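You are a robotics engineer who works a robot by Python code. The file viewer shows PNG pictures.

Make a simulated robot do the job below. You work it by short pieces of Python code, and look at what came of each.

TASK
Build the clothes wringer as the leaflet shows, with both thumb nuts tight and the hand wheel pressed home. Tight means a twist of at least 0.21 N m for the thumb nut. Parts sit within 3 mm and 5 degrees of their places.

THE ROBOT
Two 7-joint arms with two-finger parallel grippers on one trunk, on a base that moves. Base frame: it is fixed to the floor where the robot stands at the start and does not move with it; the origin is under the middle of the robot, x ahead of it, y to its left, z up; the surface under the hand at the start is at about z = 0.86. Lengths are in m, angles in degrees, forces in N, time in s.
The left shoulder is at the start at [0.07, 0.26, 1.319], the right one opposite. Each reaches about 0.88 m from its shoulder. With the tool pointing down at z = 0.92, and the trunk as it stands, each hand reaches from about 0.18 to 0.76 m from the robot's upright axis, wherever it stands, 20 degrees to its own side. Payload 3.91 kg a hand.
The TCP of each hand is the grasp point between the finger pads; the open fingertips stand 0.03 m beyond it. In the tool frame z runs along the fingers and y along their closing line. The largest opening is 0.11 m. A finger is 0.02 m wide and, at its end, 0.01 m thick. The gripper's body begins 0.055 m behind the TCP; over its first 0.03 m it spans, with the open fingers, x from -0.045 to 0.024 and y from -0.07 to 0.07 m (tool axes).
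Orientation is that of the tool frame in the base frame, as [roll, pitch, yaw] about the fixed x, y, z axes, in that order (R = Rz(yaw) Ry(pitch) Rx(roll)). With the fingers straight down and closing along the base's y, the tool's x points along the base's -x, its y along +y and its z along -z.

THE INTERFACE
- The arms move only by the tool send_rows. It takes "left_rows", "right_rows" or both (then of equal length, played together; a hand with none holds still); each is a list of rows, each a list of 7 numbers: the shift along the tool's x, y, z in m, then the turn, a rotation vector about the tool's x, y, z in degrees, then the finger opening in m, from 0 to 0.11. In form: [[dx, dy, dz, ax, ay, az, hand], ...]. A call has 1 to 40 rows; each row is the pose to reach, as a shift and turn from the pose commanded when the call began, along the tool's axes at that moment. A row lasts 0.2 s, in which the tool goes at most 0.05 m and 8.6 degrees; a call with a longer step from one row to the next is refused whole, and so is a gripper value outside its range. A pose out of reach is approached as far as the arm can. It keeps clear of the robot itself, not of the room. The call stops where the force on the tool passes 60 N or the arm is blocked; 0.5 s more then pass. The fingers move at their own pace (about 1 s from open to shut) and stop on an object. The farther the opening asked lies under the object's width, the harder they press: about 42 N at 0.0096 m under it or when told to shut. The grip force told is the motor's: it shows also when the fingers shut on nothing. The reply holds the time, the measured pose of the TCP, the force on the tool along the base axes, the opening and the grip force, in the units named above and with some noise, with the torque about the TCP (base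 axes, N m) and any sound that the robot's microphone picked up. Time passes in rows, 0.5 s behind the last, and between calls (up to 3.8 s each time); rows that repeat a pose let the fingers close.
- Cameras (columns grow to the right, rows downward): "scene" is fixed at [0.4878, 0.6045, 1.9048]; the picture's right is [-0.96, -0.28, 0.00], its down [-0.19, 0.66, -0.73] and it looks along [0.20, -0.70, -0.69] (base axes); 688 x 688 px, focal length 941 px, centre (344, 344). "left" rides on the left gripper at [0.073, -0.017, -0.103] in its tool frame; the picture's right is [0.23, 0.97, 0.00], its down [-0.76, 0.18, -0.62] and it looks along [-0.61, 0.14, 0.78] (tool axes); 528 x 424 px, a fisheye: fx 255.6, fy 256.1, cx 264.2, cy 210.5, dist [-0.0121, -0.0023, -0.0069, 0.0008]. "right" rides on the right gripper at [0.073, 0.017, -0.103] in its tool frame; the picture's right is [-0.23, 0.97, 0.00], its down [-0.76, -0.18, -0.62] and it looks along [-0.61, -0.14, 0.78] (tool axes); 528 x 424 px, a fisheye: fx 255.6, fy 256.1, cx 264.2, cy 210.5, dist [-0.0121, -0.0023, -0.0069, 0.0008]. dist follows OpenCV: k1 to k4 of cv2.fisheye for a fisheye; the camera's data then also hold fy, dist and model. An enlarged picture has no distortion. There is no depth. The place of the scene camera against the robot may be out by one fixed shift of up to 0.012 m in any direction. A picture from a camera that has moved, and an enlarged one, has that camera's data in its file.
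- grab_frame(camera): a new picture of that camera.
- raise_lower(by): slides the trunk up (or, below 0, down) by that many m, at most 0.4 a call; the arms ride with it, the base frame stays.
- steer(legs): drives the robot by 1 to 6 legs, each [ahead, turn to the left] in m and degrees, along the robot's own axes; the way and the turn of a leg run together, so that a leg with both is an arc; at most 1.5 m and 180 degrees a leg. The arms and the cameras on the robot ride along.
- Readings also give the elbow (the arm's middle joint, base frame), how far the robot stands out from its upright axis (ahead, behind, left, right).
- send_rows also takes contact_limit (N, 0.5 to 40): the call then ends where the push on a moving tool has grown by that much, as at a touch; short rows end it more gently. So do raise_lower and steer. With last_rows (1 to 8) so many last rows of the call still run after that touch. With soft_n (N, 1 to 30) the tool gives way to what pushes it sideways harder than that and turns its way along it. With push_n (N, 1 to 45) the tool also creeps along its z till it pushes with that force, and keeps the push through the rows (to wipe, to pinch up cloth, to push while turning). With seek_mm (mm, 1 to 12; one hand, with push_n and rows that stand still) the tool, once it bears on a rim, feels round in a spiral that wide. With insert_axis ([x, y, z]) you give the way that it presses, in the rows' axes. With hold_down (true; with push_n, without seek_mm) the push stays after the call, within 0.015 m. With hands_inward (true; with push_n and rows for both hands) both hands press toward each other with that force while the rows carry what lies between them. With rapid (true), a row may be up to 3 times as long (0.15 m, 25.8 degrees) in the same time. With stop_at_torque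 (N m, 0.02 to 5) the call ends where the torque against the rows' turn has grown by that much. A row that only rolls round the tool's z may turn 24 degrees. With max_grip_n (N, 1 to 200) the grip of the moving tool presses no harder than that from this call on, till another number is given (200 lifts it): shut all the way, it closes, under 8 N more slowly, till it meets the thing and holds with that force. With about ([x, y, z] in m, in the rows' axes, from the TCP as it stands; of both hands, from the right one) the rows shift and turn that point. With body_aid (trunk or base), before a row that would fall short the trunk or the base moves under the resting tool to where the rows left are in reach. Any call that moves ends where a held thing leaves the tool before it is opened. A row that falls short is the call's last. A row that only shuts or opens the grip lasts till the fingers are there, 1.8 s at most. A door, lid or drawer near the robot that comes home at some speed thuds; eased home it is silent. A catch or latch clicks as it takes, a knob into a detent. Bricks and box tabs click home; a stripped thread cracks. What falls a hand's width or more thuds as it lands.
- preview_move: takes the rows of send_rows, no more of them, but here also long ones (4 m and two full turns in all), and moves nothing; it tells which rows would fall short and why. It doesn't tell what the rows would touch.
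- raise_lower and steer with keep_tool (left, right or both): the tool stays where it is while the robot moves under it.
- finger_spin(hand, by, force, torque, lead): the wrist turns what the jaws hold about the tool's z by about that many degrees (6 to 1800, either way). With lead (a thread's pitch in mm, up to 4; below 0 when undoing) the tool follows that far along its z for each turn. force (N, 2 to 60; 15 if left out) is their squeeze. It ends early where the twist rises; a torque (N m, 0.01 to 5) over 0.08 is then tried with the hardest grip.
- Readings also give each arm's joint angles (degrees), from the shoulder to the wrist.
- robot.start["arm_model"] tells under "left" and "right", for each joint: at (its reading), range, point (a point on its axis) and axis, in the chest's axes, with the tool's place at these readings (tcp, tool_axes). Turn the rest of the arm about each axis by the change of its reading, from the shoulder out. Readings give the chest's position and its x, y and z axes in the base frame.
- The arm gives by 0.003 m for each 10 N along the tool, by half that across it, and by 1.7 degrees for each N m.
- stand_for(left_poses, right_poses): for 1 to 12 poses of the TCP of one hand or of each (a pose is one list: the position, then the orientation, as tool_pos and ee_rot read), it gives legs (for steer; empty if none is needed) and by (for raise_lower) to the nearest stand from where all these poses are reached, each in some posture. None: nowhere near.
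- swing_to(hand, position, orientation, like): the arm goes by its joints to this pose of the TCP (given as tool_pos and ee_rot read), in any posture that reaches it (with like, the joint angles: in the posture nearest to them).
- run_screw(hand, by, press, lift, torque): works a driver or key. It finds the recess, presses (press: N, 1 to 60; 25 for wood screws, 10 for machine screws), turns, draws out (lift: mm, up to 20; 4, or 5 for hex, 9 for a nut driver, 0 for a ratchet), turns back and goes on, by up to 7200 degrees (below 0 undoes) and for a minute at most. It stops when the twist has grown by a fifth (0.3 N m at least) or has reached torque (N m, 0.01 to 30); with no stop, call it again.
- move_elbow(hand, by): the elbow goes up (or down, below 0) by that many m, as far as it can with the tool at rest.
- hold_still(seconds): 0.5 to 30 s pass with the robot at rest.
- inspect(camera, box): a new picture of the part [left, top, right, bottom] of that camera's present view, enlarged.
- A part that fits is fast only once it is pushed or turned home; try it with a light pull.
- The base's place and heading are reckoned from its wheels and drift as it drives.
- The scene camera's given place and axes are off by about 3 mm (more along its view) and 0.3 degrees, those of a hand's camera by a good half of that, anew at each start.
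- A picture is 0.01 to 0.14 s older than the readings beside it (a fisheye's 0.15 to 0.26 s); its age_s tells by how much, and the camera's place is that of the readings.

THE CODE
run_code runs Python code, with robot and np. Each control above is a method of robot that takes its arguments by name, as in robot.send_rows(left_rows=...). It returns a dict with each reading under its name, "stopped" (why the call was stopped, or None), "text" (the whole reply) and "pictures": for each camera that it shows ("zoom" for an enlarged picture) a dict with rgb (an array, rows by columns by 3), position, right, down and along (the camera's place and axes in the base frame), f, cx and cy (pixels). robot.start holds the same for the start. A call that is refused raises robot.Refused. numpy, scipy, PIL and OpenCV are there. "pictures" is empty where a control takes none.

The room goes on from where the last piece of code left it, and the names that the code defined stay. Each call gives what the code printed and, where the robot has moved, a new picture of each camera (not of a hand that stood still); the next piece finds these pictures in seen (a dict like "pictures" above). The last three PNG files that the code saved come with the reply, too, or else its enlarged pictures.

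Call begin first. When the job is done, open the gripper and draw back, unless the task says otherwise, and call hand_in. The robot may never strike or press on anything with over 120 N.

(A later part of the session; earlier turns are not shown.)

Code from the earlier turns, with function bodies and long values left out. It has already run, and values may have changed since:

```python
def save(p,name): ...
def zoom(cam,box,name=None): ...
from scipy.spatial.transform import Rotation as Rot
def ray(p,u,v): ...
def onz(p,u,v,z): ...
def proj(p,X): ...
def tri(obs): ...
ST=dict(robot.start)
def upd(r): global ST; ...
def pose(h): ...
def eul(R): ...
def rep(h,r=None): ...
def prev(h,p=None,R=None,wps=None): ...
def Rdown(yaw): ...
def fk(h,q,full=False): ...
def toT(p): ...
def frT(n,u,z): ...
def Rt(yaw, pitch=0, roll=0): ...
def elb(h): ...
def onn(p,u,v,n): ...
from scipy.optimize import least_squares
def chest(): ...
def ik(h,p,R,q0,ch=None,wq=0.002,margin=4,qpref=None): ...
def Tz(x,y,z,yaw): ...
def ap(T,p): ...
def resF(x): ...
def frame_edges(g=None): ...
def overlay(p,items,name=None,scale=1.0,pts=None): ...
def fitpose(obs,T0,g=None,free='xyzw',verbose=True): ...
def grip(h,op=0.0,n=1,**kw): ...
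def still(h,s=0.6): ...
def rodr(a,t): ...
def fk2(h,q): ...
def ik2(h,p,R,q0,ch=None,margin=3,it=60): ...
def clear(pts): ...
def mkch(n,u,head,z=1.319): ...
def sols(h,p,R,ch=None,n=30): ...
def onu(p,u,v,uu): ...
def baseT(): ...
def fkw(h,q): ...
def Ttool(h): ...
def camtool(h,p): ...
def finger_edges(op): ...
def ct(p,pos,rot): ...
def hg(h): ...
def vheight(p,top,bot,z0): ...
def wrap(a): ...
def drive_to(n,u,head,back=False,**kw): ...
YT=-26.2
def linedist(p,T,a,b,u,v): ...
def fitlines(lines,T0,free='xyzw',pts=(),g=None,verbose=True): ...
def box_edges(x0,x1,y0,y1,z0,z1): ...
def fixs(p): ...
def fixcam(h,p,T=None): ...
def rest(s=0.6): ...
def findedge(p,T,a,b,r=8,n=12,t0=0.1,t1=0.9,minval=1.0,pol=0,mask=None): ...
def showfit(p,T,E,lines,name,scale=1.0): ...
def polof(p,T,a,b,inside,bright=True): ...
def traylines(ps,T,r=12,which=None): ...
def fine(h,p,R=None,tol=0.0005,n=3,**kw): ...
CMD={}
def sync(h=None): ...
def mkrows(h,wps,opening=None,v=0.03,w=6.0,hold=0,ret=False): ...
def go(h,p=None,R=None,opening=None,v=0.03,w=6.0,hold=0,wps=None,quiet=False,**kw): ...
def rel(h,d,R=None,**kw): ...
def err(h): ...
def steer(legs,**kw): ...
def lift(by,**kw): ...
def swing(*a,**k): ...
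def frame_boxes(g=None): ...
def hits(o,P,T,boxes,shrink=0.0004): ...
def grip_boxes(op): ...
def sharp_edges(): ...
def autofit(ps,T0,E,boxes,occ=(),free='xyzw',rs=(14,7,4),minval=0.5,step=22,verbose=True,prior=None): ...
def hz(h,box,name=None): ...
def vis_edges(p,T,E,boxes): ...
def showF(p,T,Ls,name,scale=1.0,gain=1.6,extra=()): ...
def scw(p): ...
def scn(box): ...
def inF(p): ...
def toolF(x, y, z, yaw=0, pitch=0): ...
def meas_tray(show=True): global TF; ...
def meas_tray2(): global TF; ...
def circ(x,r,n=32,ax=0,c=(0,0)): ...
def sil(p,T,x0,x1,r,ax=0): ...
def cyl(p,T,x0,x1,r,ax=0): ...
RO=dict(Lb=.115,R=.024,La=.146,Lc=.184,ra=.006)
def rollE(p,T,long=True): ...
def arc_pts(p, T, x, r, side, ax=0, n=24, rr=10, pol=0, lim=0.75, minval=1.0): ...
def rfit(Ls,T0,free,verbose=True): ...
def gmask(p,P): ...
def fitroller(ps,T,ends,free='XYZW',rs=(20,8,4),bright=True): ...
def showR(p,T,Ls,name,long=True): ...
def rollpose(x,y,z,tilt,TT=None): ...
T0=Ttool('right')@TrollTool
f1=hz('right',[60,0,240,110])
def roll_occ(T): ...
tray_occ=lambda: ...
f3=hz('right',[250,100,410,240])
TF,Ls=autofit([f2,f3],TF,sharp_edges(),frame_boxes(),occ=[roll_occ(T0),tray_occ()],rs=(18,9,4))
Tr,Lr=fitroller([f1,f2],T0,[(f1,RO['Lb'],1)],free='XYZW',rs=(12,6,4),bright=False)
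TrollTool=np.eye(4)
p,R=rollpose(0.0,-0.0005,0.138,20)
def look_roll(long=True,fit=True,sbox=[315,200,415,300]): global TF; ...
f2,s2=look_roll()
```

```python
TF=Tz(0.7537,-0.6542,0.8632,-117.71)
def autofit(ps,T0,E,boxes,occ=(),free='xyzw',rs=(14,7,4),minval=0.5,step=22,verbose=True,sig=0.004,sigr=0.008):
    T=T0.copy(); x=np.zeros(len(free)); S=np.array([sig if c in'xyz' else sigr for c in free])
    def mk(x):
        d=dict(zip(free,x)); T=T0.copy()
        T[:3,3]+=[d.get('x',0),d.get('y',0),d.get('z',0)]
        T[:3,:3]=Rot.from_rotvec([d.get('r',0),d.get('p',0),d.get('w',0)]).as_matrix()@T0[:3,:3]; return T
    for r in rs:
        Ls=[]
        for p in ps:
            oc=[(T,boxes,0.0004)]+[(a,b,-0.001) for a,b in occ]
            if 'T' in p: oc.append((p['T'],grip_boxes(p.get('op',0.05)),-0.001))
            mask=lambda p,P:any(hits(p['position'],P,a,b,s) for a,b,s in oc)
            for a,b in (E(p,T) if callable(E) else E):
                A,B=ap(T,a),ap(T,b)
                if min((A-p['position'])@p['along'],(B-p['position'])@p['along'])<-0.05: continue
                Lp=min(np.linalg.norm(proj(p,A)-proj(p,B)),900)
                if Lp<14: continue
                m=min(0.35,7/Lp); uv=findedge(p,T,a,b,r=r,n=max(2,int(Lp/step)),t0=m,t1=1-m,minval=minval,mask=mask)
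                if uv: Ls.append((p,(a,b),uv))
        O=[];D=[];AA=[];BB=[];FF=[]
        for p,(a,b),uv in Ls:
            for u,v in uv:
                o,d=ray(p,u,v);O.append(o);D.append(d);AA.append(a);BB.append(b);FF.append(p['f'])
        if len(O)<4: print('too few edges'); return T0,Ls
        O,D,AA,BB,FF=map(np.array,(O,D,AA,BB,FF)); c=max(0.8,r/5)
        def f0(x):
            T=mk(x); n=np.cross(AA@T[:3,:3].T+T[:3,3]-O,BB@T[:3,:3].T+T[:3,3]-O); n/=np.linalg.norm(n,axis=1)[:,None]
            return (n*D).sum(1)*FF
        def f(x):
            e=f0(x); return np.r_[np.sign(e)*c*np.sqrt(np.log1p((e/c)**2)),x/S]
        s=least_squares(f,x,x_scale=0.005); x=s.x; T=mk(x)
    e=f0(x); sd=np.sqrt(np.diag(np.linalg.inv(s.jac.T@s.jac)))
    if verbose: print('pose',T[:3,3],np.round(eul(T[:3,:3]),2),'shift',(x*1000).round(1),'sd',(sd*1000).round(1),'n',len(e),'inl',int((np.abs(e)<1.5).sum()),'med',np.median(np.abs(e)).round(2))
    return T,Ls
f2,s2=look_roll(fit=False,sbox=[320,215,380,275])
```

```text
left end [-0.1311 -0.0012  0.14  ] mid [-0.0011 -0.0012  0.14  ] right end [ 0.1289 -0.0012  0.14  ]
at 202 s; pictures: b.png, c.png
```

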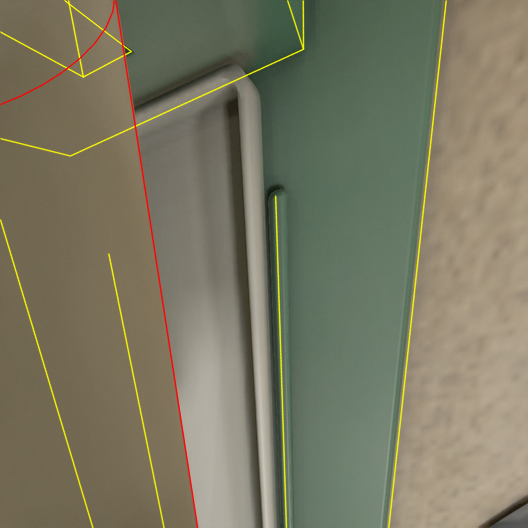

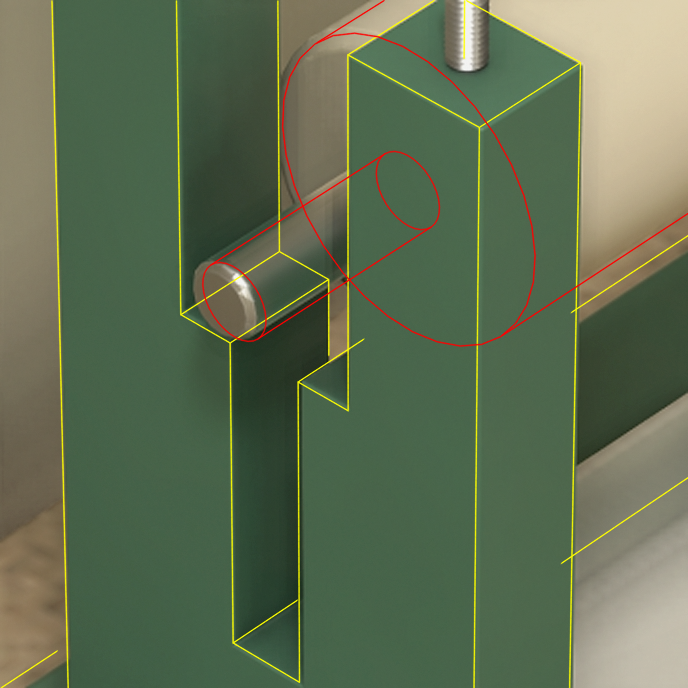

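```python
p,R=rollpose(0.001,0.0,0.115,20); go('right',p,R,v=0.002,contact_limit=6); still('right')
f2,s2=look_roll(fit=False,sbox=[320,225,380,285])
```

```text
right t 205.1 pos [0.7471, -0.6573, 0.9881] rot [-160.0, 0.0, -117.7] F [0.6, 0.1, -7.5] T [-0.05, 0.03, 0.04] op 0.047 gf 41.7 stop None
   >> right joints allow a turn about the tool's z of: [360.0, -230.0]
right t 205.7 pos [0.747, -0.6574, 0.988] rot [-160.0, 0.0, -117.7] F [0.7, -0.4, -6.9] T [-0.01, 0.02, 0.04] op 0.047 gf 42.1 stop None
left end [-0.1287 -0.0013  0.1161] mid [ 0.0013 -0.0013  0.1161] right end [ 0.1313 -0.0012  0.1161]
at 206 s; pictures: scene, right, b.png, c.png
```

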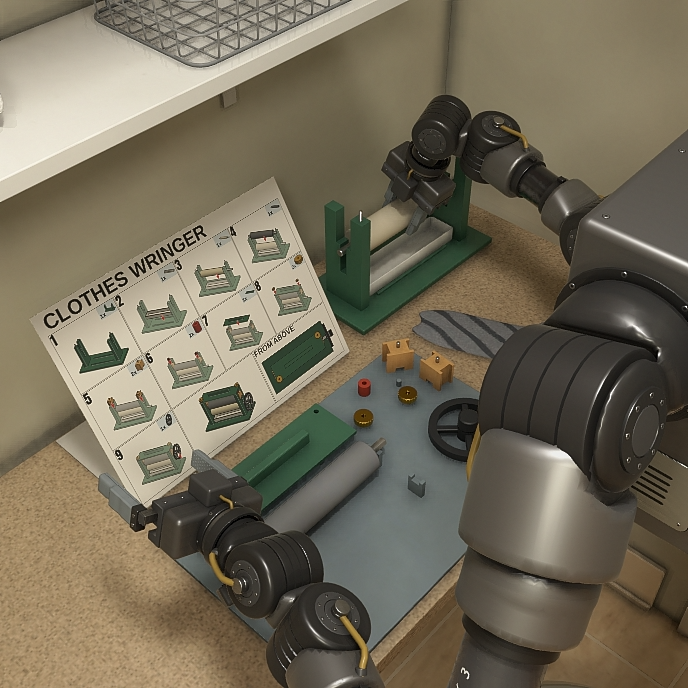

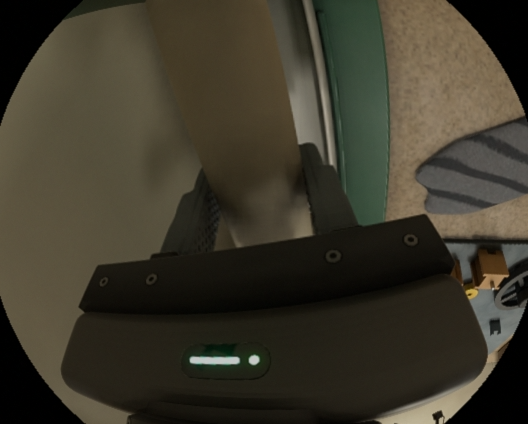

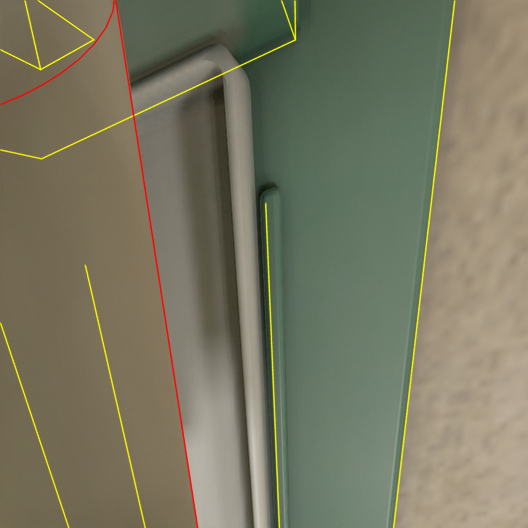

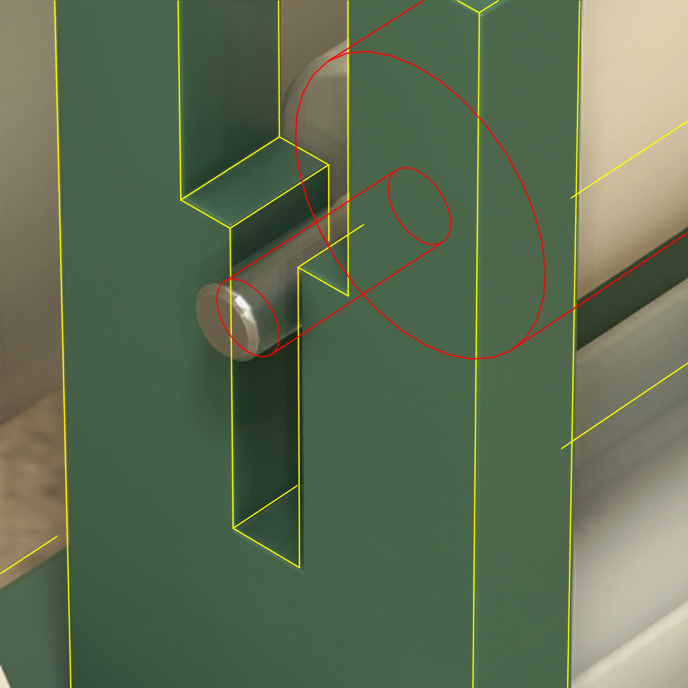

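```python
p,R=rollpose(0.0015,0.0002,0.085,18); go('right',p,R,v=0.003,contact_limit=6); still('right')
p,R=rollpose(0.0015,0.0002,0.072,18); go('right',p,R,v=0.001,contact_limit=7); still('right')
f2,s2=look_roll(fit=False,sbox=[320,235,380,295])
```

```text
right t 208.2 pos [0.7479, -0.6574, 0.9573] rot [-161.9, 0.1, -117.7] F [0.5, 0.3, -6.9] T [-0.05, 0.05, 0.04] op 0.047 gf 41.6 stop None
   >> right joints allow a turn about the tool's z of: [360.0, -230.0]
right t 208.8 pos [0.7478, -0.6575, 0.9573] rot [-161.9, 0.1, -117.7] F [1.3, -0.6, -7.7] T [0.02, 0.0, 0.06] op 0.047 gf 41.7 stop None
right t 211.7 pos [0.7475, -0.6569, 0.9493] rot [-161.7, 0.1, -117.6] F [1.6, -0.5, -1.6] T [-0.02, -0.02, 0.07] op 0.047 gf 41.6 stop None
   >> right joints allow a turn about the tool's z of: [360.0, -230.0]
right t 212.3 pos [0.7475, -0.6569, 0.9493] rot [-161.7, 0.1, -117.5] F [2.0, 1.3, 0.3] T [-0.02, -0.06, 0.07] op 0.047 gf 41.8 stop None
left end [-0.1294 -0.0018  0.0775] mid [ 0.0006 -0.0013  0.0773] right end [ 0.1306 -0.0009  0.0771]
at 212 s; pictures: scene, right, b.png, c.png
```

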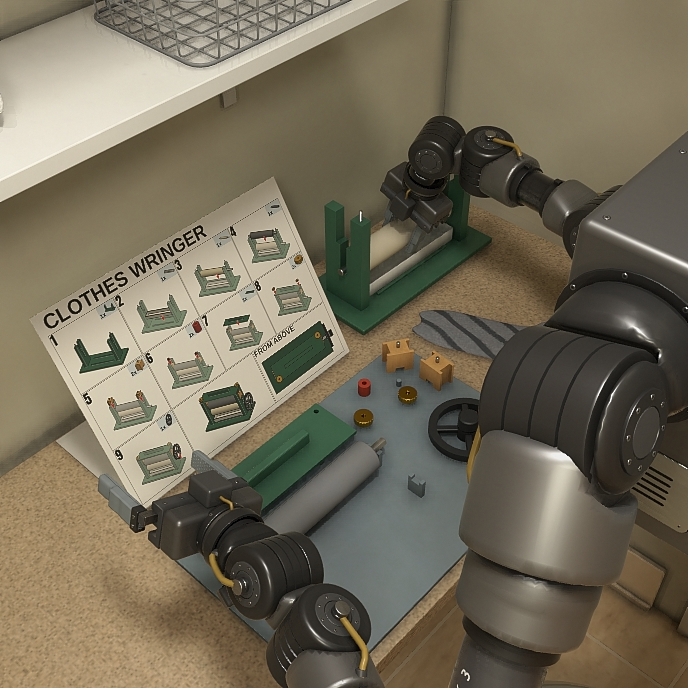

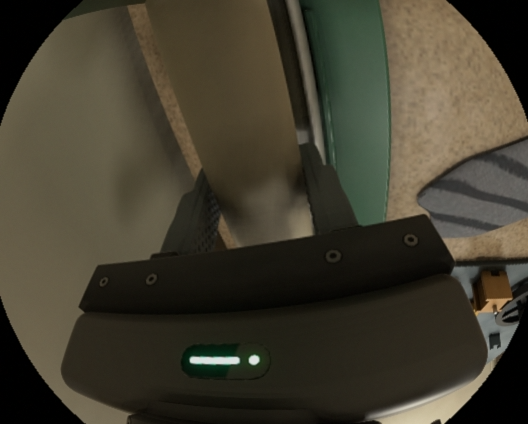

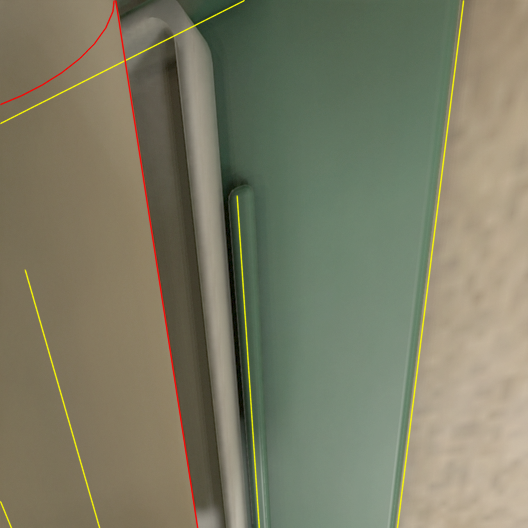

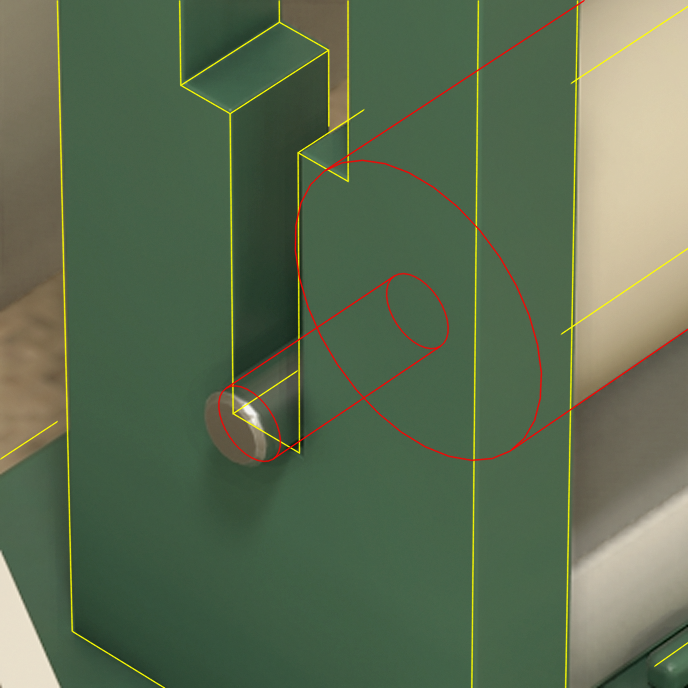

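```python
grip('right',0.064,2); rest()
p,R=CMD['right']; go('right',p-R[:,2]*0.05,v=0.008,contact_limit=5,quiet=True)
p,R=rollpose(0.03,-0.035,0.19,15); go('right',p,R,v=0.015,contact_limit=5); rest()
f1=hz('right',[130,0,330,130]); Tg=TF@Tz(0,0,0.0776,0)
TF,Ls=autofit([f1],TF,sharp_edges(),frame_boxes(),occ=[roll_occ(Tg),tray_occ()],rs=(10,6,4)); Tg=TF@Tz(0,0,0.0776,0)
showF(f1,TF,Ls,'b.png',extra=[(Tg,rollE(f1,Tg),(255,0,0))],scale=1.5)
s2=scn([320,175,470,325]); showF(s2,TF,[],'c.png',gain=1.2,extra=[(Tg,rollE(s2,Tg),(255,0,0))],scale=1.3)
```

```text
right t 214.2 pos [0.7485, -0.6585, 0.9468] rot [-161.8, 0.2, -117.5] F [0.7, 0.4, 0.1] T [-0.01, -0.01, 0.03] op 0.0641 gf 0.0 stop None
   >> right joints allow a turn about the tool's z of: [360.0, -230.0]
right t 220.9 pos [0.7038, -0.668, 1.0606] rot [-165.0, 0.0, -117.6] F [0.2, -0.7, -0.2] T [-0.03, 0.02, -0.02] op 0.0641 gf 0.1 stop None
   >> right joints allow a turn about the tool's z of: [60.0, -130.0]
pose [ 0.7542 -0.6561  0.86  ] [   0.      0.   -117.85] shift [ 0.5 -1.9 -3.2 -2.4] sd [0.2 0.2 0.4 2.1] n 82 inl 78 med 0.33
at 221 s; pictures: scene, right, b.png, c.png
```

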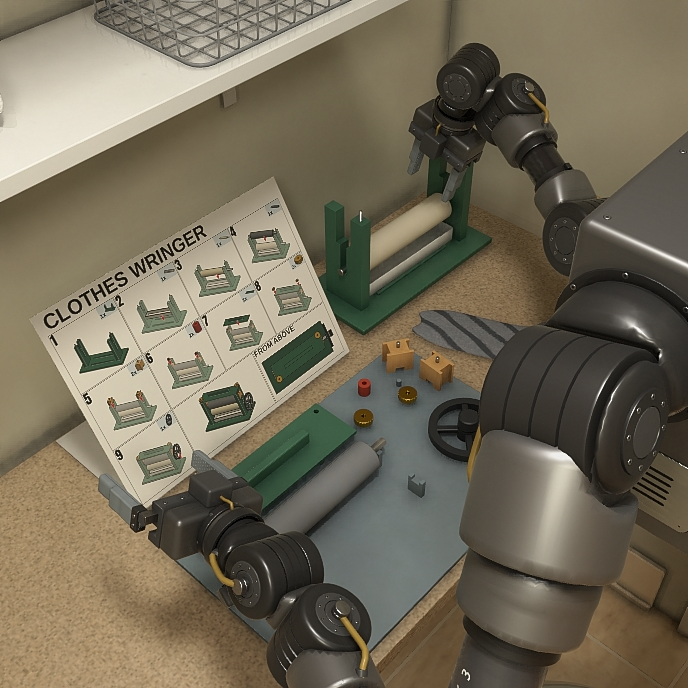

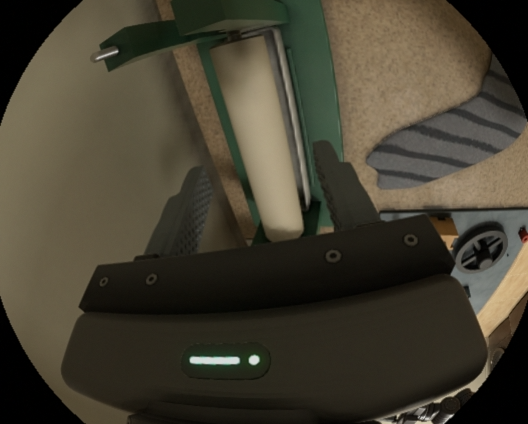

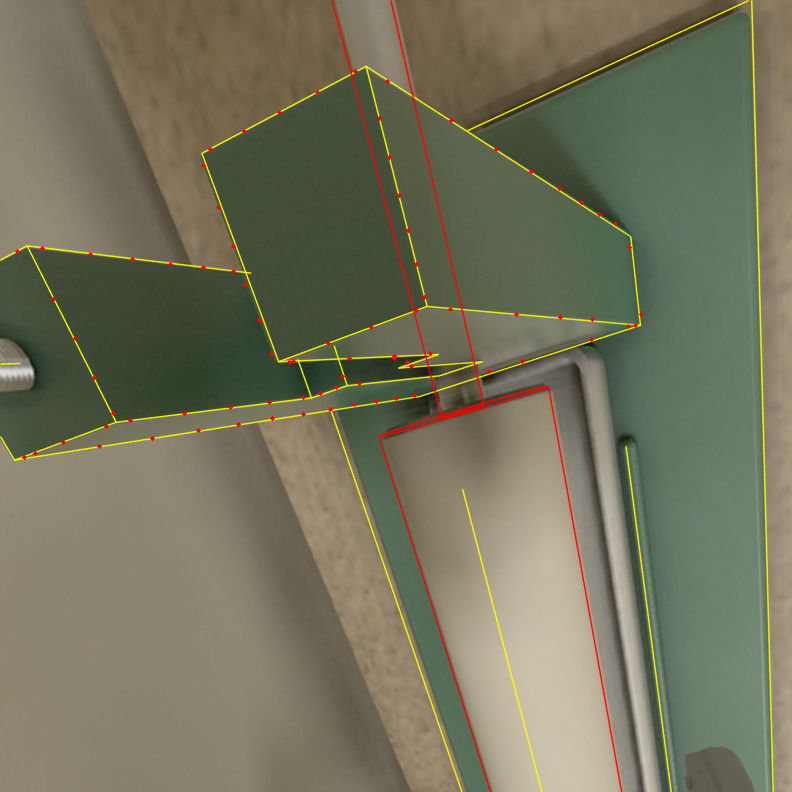

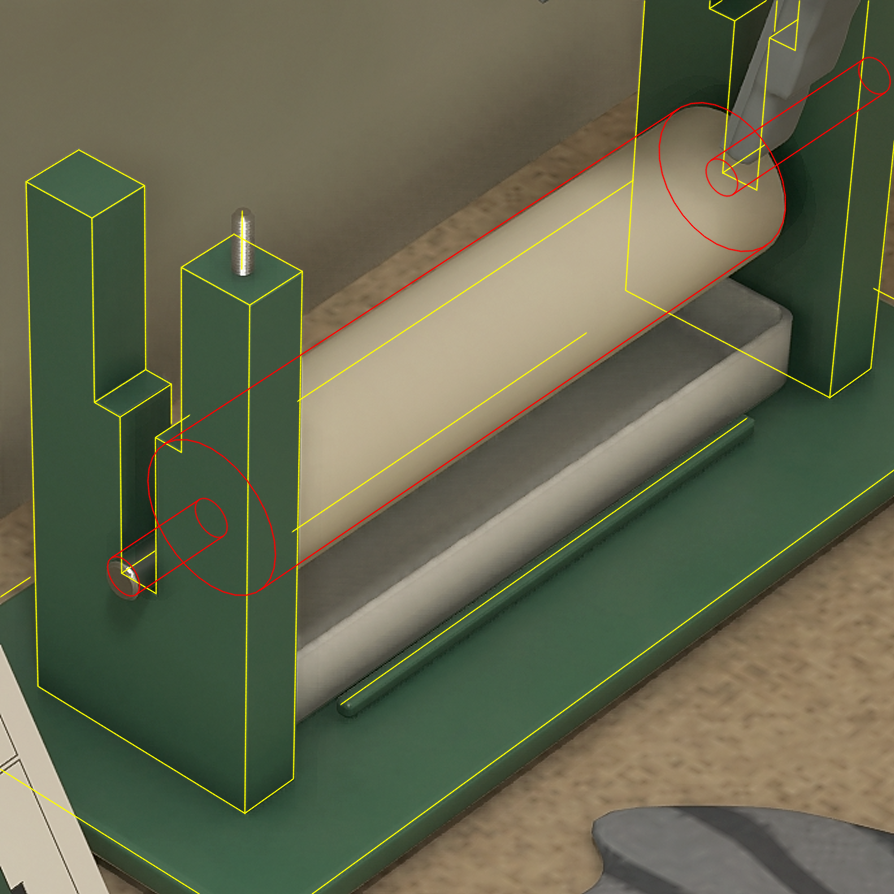

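```python
steer([[-0.20,0]]); steer([[0,40]])
rc=frT(0.712,0.230,0.995)
r=prev('right',rc,Rt(-26.1+90))
if 'every row' in r['text']:
    go('right',rc,Rt(-26.1+90),opening=0.060); rest(); elb('right')
    f1=hz('right',[150,0,330,130]); f2=hz('right',[210,150,320,260])
    c=frT(0.7134,0.2329,0.897); T0=Tz(*c,-116.1); showR(f1,T0,[],'a.png',False); showR(f2,T0,[],'b.png',False)
```

```text
(array([0.0811, 0.0667]), -25.8) None [0.69, 0.284, 0.56, 0.458]
(array([0.0761, 0.0631]), 14.5) None [0.689, 0.284, 0.561, 0.458]
every row is in reach
right t 228.5 pos [0.7413, -0.1078, 0.9955] rot [-179.8, -0.1, -116.2] F [0.6, 0.4, 0.8] T [-0.01, -0.01, 0.03] op 0.0601 gf 0.2 stop None
   >> right joints allow a turn about the tool's z of: [0.0, -160.0]
right elbowT [0.4689 0.0594 1.1097] q [30.8, -1.0, 9.9, 79.6, -17.0, -110.8, -41.6]
at 229 s; pictures: scene, right, left, a.png, b.png
```

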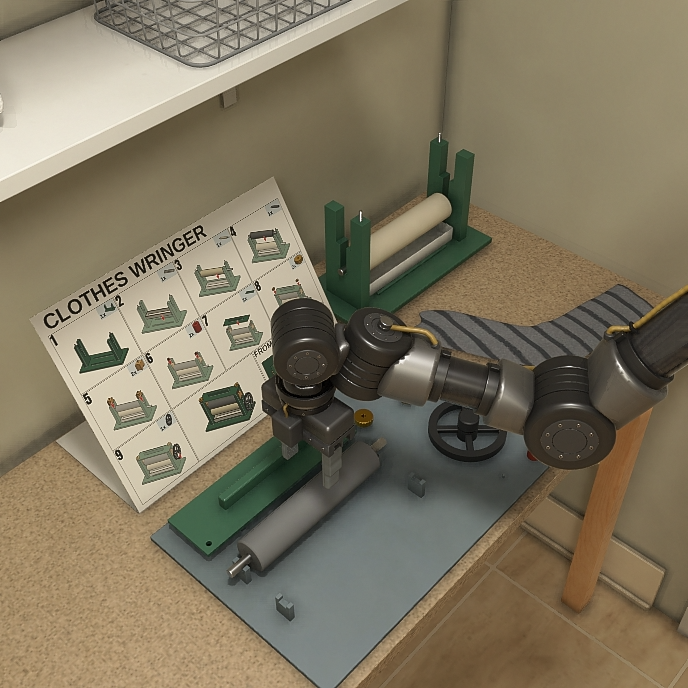

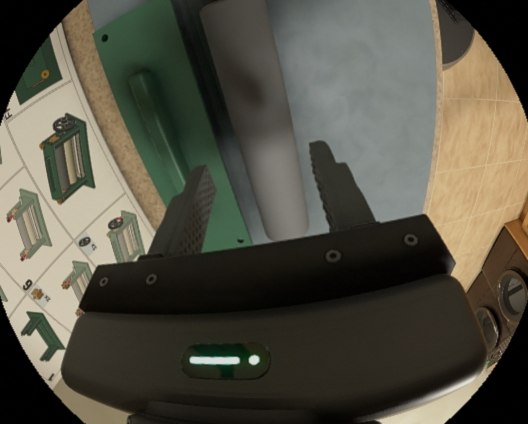

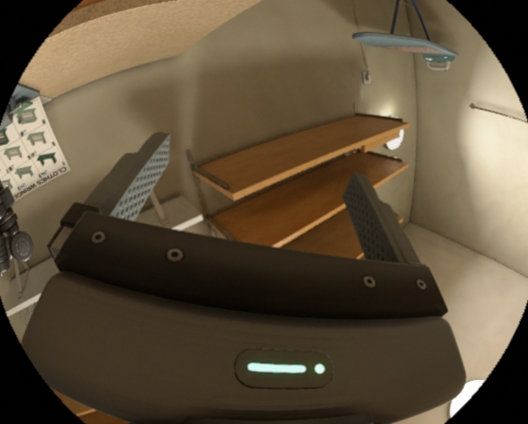

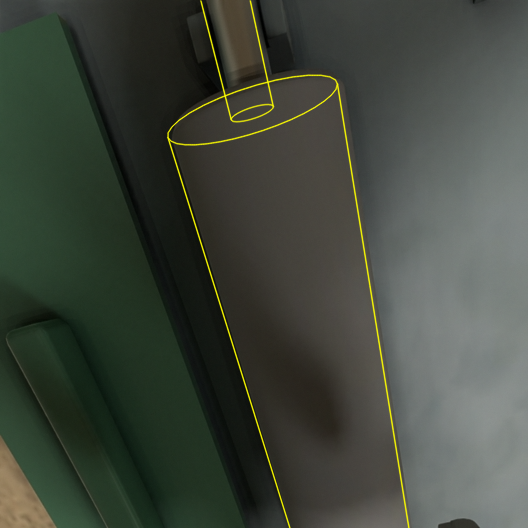

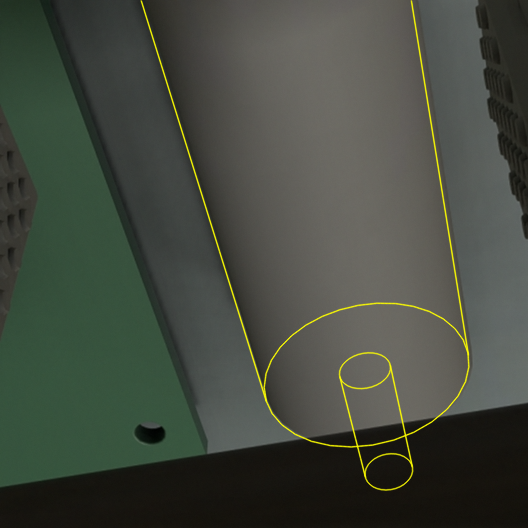

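```python
Tgr,Ls=fitroller([f1,f2],T0,[(f1,RO['Lb'],1)],free='XYW',rs=(10,6,4),bright=False)
print('plate edge',toT(onz(f1,58,15,0.876)),toT(onz(f2,45,2,0.876)),toT(onz(f2,197,420,0.876)))
pc=ap(Tgr,[0.0,0,0]); Rg=Rt(eul(Tgr[:3,:3])[2]+180)
go('right',pc+[0,0,0.06],Rg,opening=0.058,v=0.02,quiet=True); rest(); err('right')
go('right',pc+[0,0,0.011],Rg,v=0.006,contact_limit=4); rest(); err('right')
grip('right',0.0,3); rest(); rep('right')
print(np.linalg.inv(Ttool('right'))@Tgr)
rel('right',[0,0,0.045],v=0.005,contact_limit=20); still('right',1.0); err('right')
T0=np.eye(4);T0[:3,:3]=np.diag([1.,-1,-1]);T0[:3,3]=[0,0,0.011]; T0=Ttool('right')@T0
f1=hz('right',[60,0,240,110]); f2=hz('right',[230,0,410,110])
Tr,Lr=fitroller([f1,f2],T0,[(f1,RO['Lb'],1)],free='XYZW',rs=(14,6,4),bright=False); print(np.linalg.inv(Ttool('right'))@Tr)
showR(f1,Tr,Lr,'a.png',False); showR(f2,Tr,Lr,'b.png',False)
```

```text
pose [ 0.7413 -0.1068  0.897 ] [   0.      0.   -116.12] T [0.7123 0.2315 0.897 ] n 69 inl 68 med 0.84
plate edge [0.7619 0.0883 0.876 ] [0.7613 0.249  0.876 ] [0.7614 0.3708 0.876 ]
   meas-cmd mm [ 2.   0.1 -0.2] deg [-0.14  0.18  0.22]
right t 233.2 pos [0.7412, -0.1061, 0.9084] rot [179.9, -0.2, -115.9] F [0.2, -0.3, 0.9] T [0.03, 0.0, -0.02] op 0.0581 gf 0.1 stop None
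   >> right joints allow a turn about the tool's z of: [360.0, -270.0]
   meas-cmd mm [-0.2  0.7  0.3] deg [-0.14  0.18  0.22]
right t 234.8 pos [0.7411, -0.106, 0.9082] rot [179.8, -0.2, -115.9] F [0.7, 1.1, -0.1] T [-0.02, 0.01, 0.04] op 0.047 gf 41.3 stop None
   >> right joints allow a turn about the tool's z of: [360.0, -270.0]
right t 235.4 pos [0.7411, -0.106, 0.9082] rot [179.8, -0.2, -115.9] F [-0.1, 0.5, 0.7] T [-0.02, 0.01, -0.02] op 0.047 gf 42.4 stop None
[[ 1.      0.0038  0.0035  0.0006]
 [ 0.0038 -1.      0.0035 -0.0006]
 [ 0.0035 -0.0035 -1.      0.0112]
 [ 0.      0.      0.      1.    ]]
right t 237.6 pos [0.7425, -0.1065, 0.9518] rot [179.8, -0.2, -115.9] F [-1.0, -0.1, -7.0] T [-0.01, 0.0, 0.01] op 0.047 gf 42.4 stop None
   >> right joints allow a turn about the tool's z of: [10.0, -180.0]
right t 238.6 pos [0.7426, -0.1064, 0.9515] rot [179.9, -0.3, -116.0] F [-0.4, 0.5, -6.9] T [0.02, 0.01, -0.02] op 0.047 gf 42.2 stop None
   meas-cmd mm [ 1.3  0.4 -1.5] deg [-0.23  0.22  0.12]
pose [ 0.743  -0.1061  0.9426] [  -0.1    -0.3  -116.46] T [0.7135 0.2329 0.9426] n 39 inl 39 med 0.01
[[ 1.      0.008  -0.     -0.0005]
 [ 0.008  -1.      0.     -0.0002]
 [ 0.     -0.     -1.      0.0089]
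 [ 0.      0.      0.      1.    ]]
at 239 s; pictures: scene, right, a.png, b.png
```

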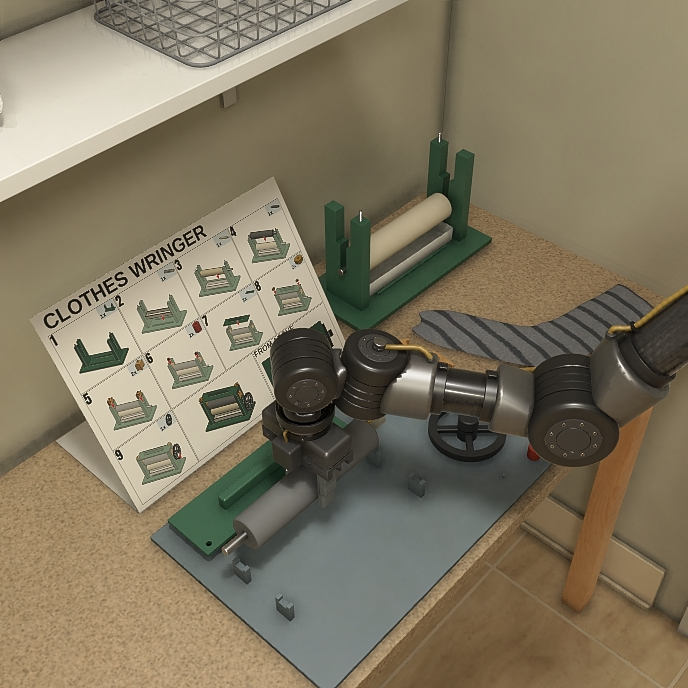

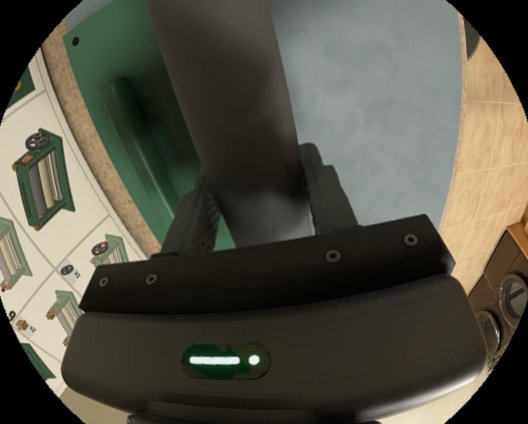

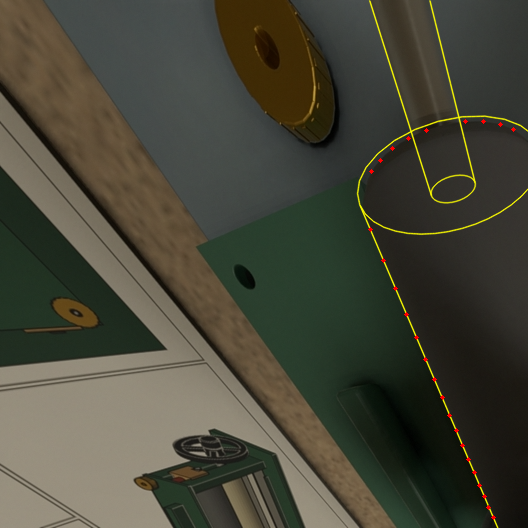

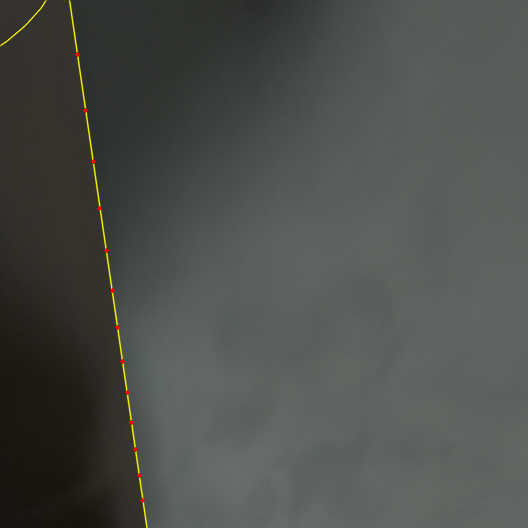

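```python
TrollTool=np.eye(4);TrollTool[:3,:3]=np.diag([1.,-1,-1]);TrollTool[:3,3]=[-0.0003,0,0.0092]
rel('right',[0,0,0.045],v=0.01,quiet=True)
steer([[0,YT-ST['robot x, y, heading'][2]]])
dn=0.28-baseT()[0][0]
p,R=rollpose(0,-0.07-dn,0.23,25)
go('right',p,R,v=0.02,w=4); elb('right')
steer([[dn,0]]); print(inF(pose('right')[0]))
p,R=rollpose(0.0,-0.001,0.225,22)
go('right',p,R,v=0.01,w=2,contact_limit=5); rest(); elb('right')
T0=Ttool('right')@TrollTool
f2=hz('right',[230,0,410,110]); showF(f2,TF,[],'b.png',extra=[(T0,rollE(f2,T0),(255,0,0))])
s2=scn([315,150,430,265]); showF(s2,TF,[],'c.png',gain=1.2,extra=[(T0,rollE(s2,T0),(255,0,0))])
```

```text
(array([0.077 , 0.0624]), -24.4) None [0.649, 0.284, 0.561, 0.35]
right t 246.2 pos [0.5072, -0.527, 1.0976] rot [-154.9, 0.2, -118.1] F [-0.9, -0.3, -6.9] T [0.01, -0.01, 0.02] op 0.047 gf 41.2 stop None
   >> right joints allow a turn about the tool's z of: [50.0, -110.0]
right elbowT [ 0.3661 -0.1598  1.1015] q [29.7, -6.1, 25.2, 103.4, -31.8, -106.7, -80.9]
(array([0.2812, 0.0682]), -24.7) None [0.64, 0.284, 0.561, 0.428]
[-0.008  -0.0828  0.2391]
right t 252.7 pos [0.751, -0.6539, 1.0934] rot [-158.1, -0.2, -118.0] F [-0.6, 0.7, -7.5] T [-0.03, 0.03, 0.02] op 0.047 gf 42.0 stop None
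   >> right joints allow a turn about the tool's z of: [330.0, -140.0]
right elbowT [ 0.6162 -0.2054  1.1451] q [39.2, 2.1, 17.5, 81.5, -29.7, -99.3, -75.0]
at 253 s; pictures: scene, right, left, b.png, c.png
```

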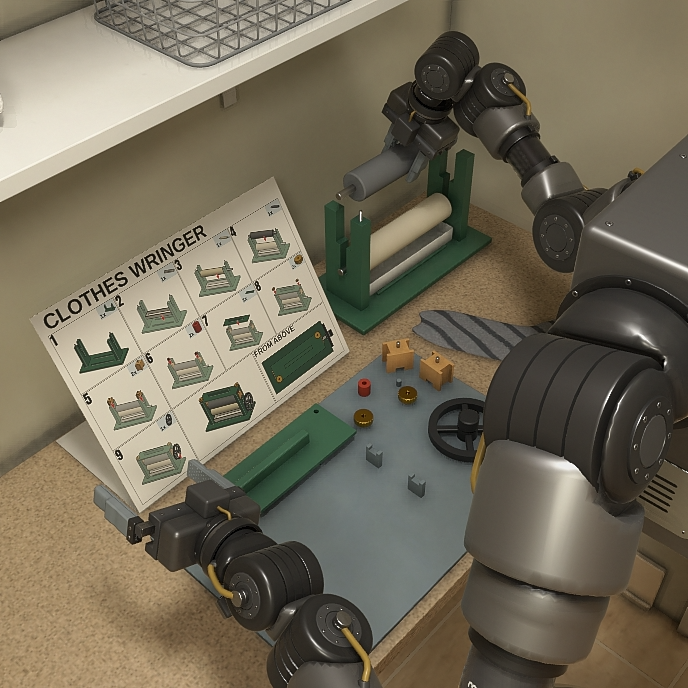

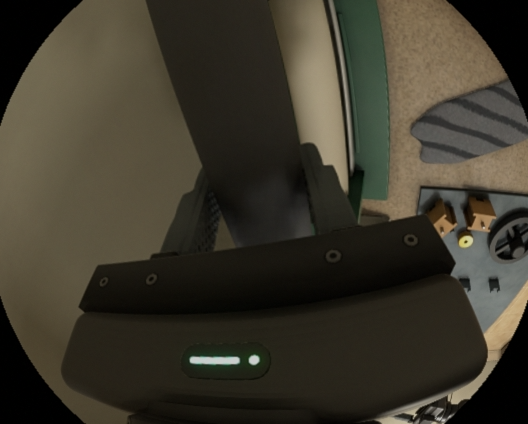

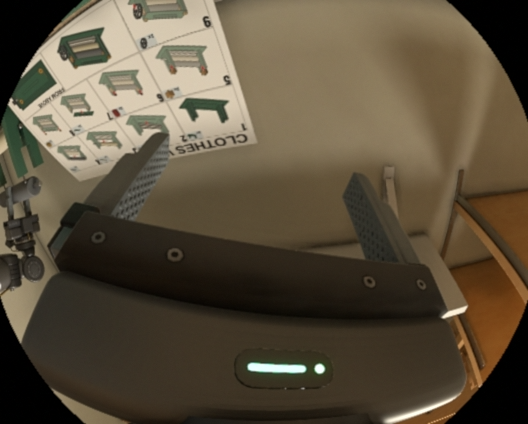

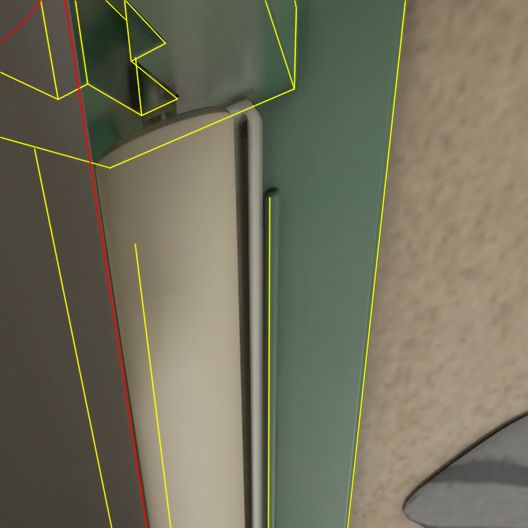

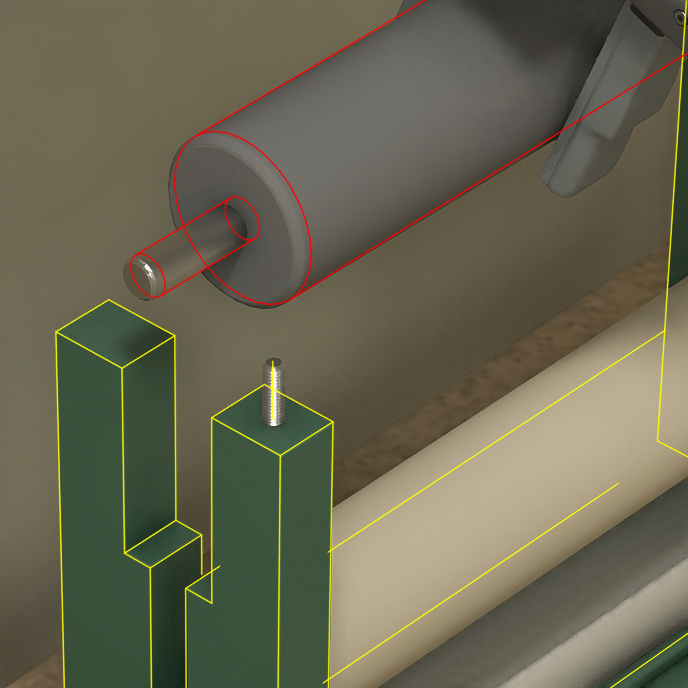

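```python
Tcream=lambda:TF@Tz(0,0,0.0776,0)
TF,Ls=autofit([f2],TF,sharp_edges(),frame_boxes(),occ=[roll_occ(T0),tray_occ(),roll_occ(Tcream())],rs=(10,6,4),free='xyz',sig=0.002)
p,R=rollpose(0.001,0.0,0.18,16); go('right',p,R,v=0.005,w=1,contact_limit=5,quiet=True)
p,R=rollpose(0.001,0.0,0.138,8); go('right',p,R,v=0.005,w=1,contact_limit=5); rest(); err('right'); elb('right')
f2,s2=look_roll(long=False,fit=False,sbox=[320,215,380,275])
```

```text
pose [ 0.7535 -0.6558  0.862 ] [   0.      0.   -117.85] shift [-0.7  0.4  2. ] sd [0.2 0.5 1.2] n 20 inl 19 med 0.36
right t 257.8 pos [0.754, -0.6558, 1.0078] rot [-171.9, -0.1, -118.0] F [0.4, -0.4, -7.9] T [0.01, 0.02, 0.01] op 0.047 gf 41.9 stop None
   >> right joints allow a turn about the tool's z of: [360.0, -220.0]
   meas-cmd mm [ 2.2  0.7 -1.3] deg [-0.14 -0.04 -0.15]
right elbowT [ 0.638  -0.2271  1.1653] q [43.0, 6.3, 11.2, 58.5, -26.5, -94.1, -73.1]
left end [-0.1306  0.0019  0.1365] mid [-0.0006  0.0016  0.1367] right end [0.1294 0.0012 0.1369]
at 258 s; pictures: scene, right, b.png, c.png
```

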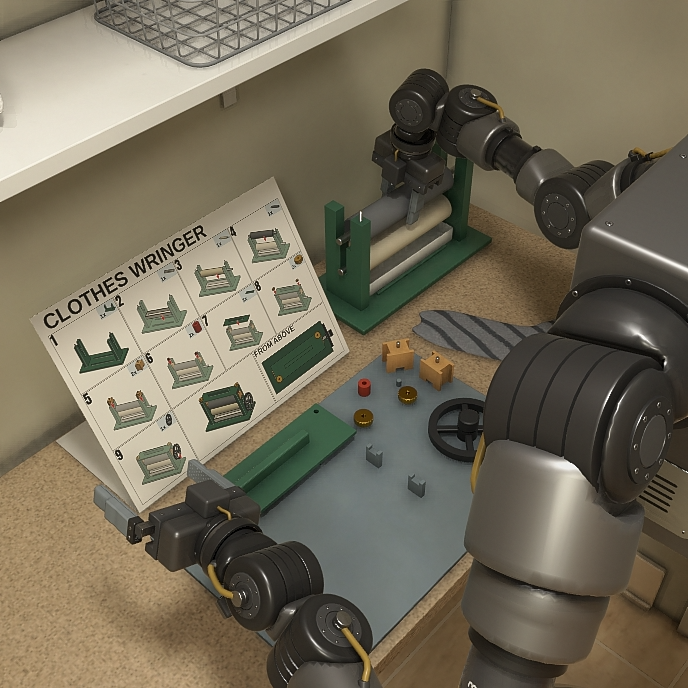

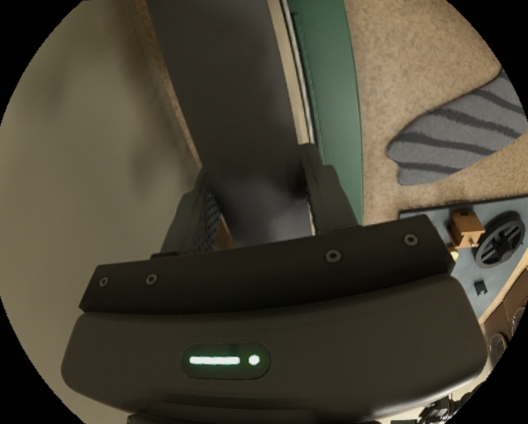

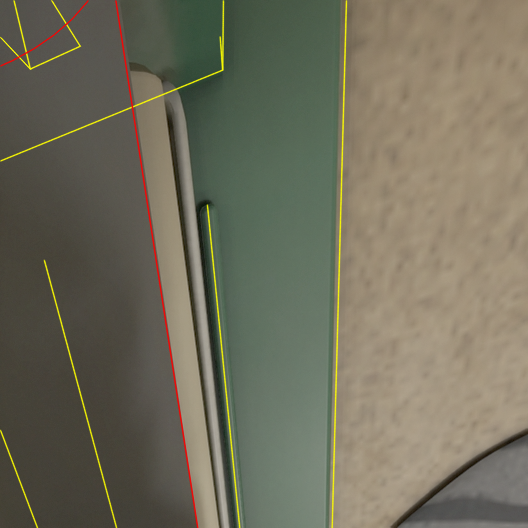

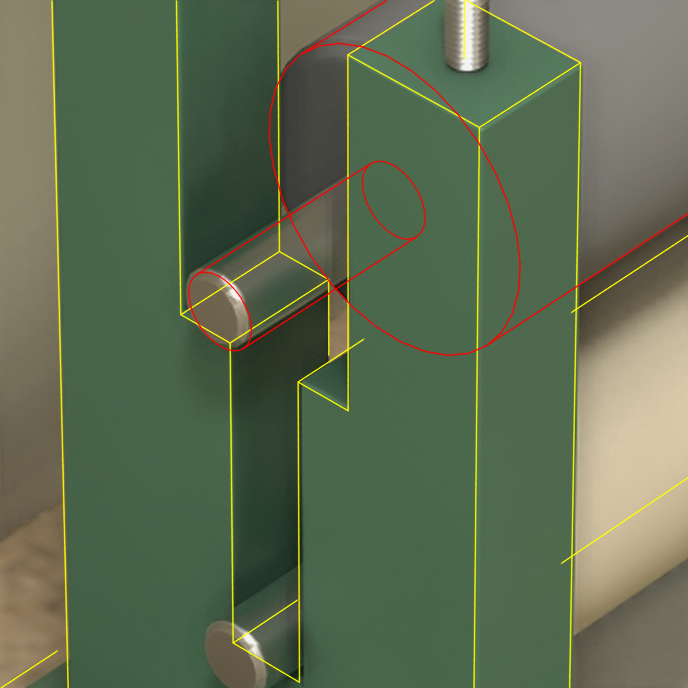

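```python
p,R=rollpose(0.001,-0.0007,0.121,8); go('right',p,R,v=0.001,contact_limit=7); still('right')
f2,s2=look_roll(long=False,fit=False,sbox=[320,222,380,282])
```

```text
right t 262.7 pos [0.7519, -0.6552, 0.9969] rot [-171.9, -0.5, -117.6] F [-0.7, 0.1, -5.2] T [0.03, -0.01, 0.04] op 0.047 gf 41.7 stop stopped in row 18 (right hand): the force on the tool changed by as much as was asked; the commanded pose now lies on the row's line, as far along as the tool got
   >> right joints allow a turn about the tool's z of: [360.0, -220.0] | stopped in row 18 (right hand): the force on the tool changed by as much as was asked; the commanded pose now lies on the row's line, as far along as the tool got
right t 263.4 pos [0.7522, -0.6549, 0.9969] rot [-172.1, -0.5, -117.6] F [-2.0, 0.8, -3.3] T [-0.39, 0.3, 0.17] op 0.047 gf 42.5 stop None
left end [-0.1304 -0.0008  0.1247] mid [-0.0004 -0.0003  0.1258] right end [0.1296 0.0003 0.1269]
at 263 s; pictures: scene, right, b.png, c.png
```

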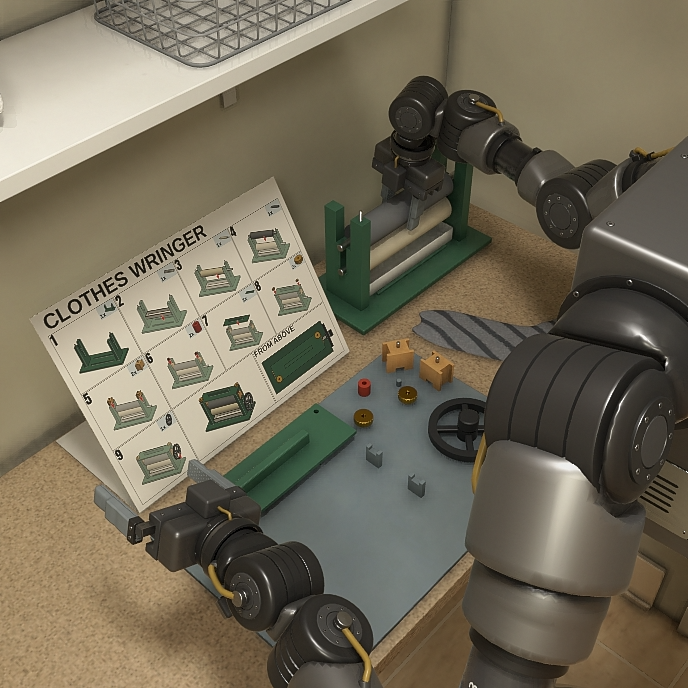

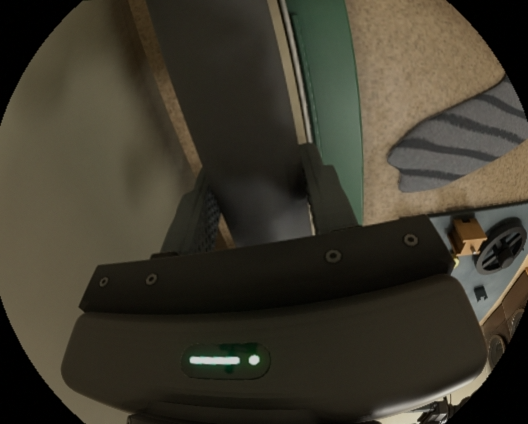

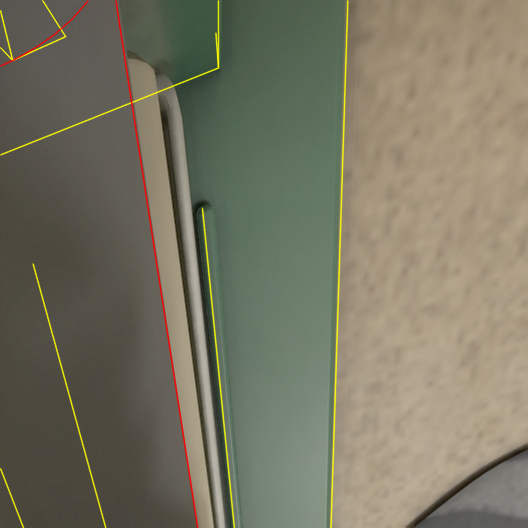

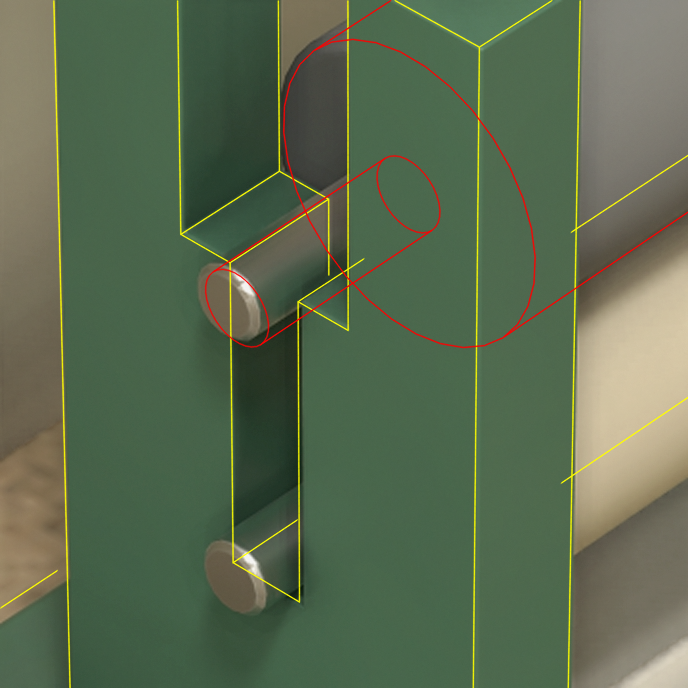

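```python
R=Rot.from_euler('z',-0.3,degrees=True).as_matrix()@CMD['right'][1]
rel('right',-0.0004*TF[:3,1]+[0,0,-0.002],R,v=0.001,contact_limit=8); still('right')
grip('right',0.064,2); rest()
p,R=CMD['right']; go('right',p-R[:,2]*0.045,v=0.008,contact_limit=5,quiet=True)
p,R=rollpose(0.035,-0.02,0.225,18); go('right',p,R,v=0.015,contact_limit=5); rest()
f1=hz('right',[130,0,330,130]); Tgrey=lambda:TF@Tz(0,0,0.1256,0)
TF,Ls=autofit([f1],TF,sharp_edges(),frame_boxes(),occ=[roll_occ(Tcream()),roll_occ(Tgrey()),tray_occ()],rs=(10,6,4)); Tg=Tgrey()
showF(f1,TF,Ls,'b.png',extra=[(Tg,rollE(f1,Tg,False),(255,0,0))],scale=1.5)
s2=scn([320,150,470,300]); showF(s2,TF,[],'c.png',gain=1.2,extra=[(Tg,rollE(s2,Tg,False),(255,0,0))],scale=1.3)
```

```text
right t 264.3 pos [0.7522, -0.6541, 0.9965] rot [-172.2, -0.5, -117.9] F [0.9, 2.4, -1.7] T [-0.48, 0.3, 0.08] op 0.047 gf 41.9 stop None
   >> right joints allow a turn about the tool's z of: [360.0, -220.0]
right t 264.9 pos [0.7522, -0.6541, 0.9965] rot [-172.3, -0.4, -117.9] F [1.1, 2.2, 0.1] T [-0.35, 0.25, -0.03] op 0.047 gf 42.0 stop None
right t 267.4 pos [0.7509, -0.6538, 0.9948] rot [-172.1, 0.0, -118.3] F [0.1, 0.2, -1.2] T [0.03, 0.01, 0.02] op 0.0638 gf 0.0 stop None
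   >> right joints allow a turn about the tool's z of: [360.0, -220.0]
right t 273.3 pos [0.7165, -0.6755, 1.0961] rot [-162.5, 0.4, -118.2] F [0.5, 0.1, -0.1] T [-0.01, 0.01, 0.03] op 0.0638 gf 0.2 stop None
   >> right joints allow a turn about the tool's z of: [60.0, -120.0]
pose [ 0.7539 -0.6537  0.8618] [   0.      0.   -117.85] shift [ 0.4  2.1 -0.2 -0. ] sd [0.3 0.2 0.5 2.5] n 64 inl 61 med 0.28
at 274 s; pictures: scene, right, b.png, c.png
```

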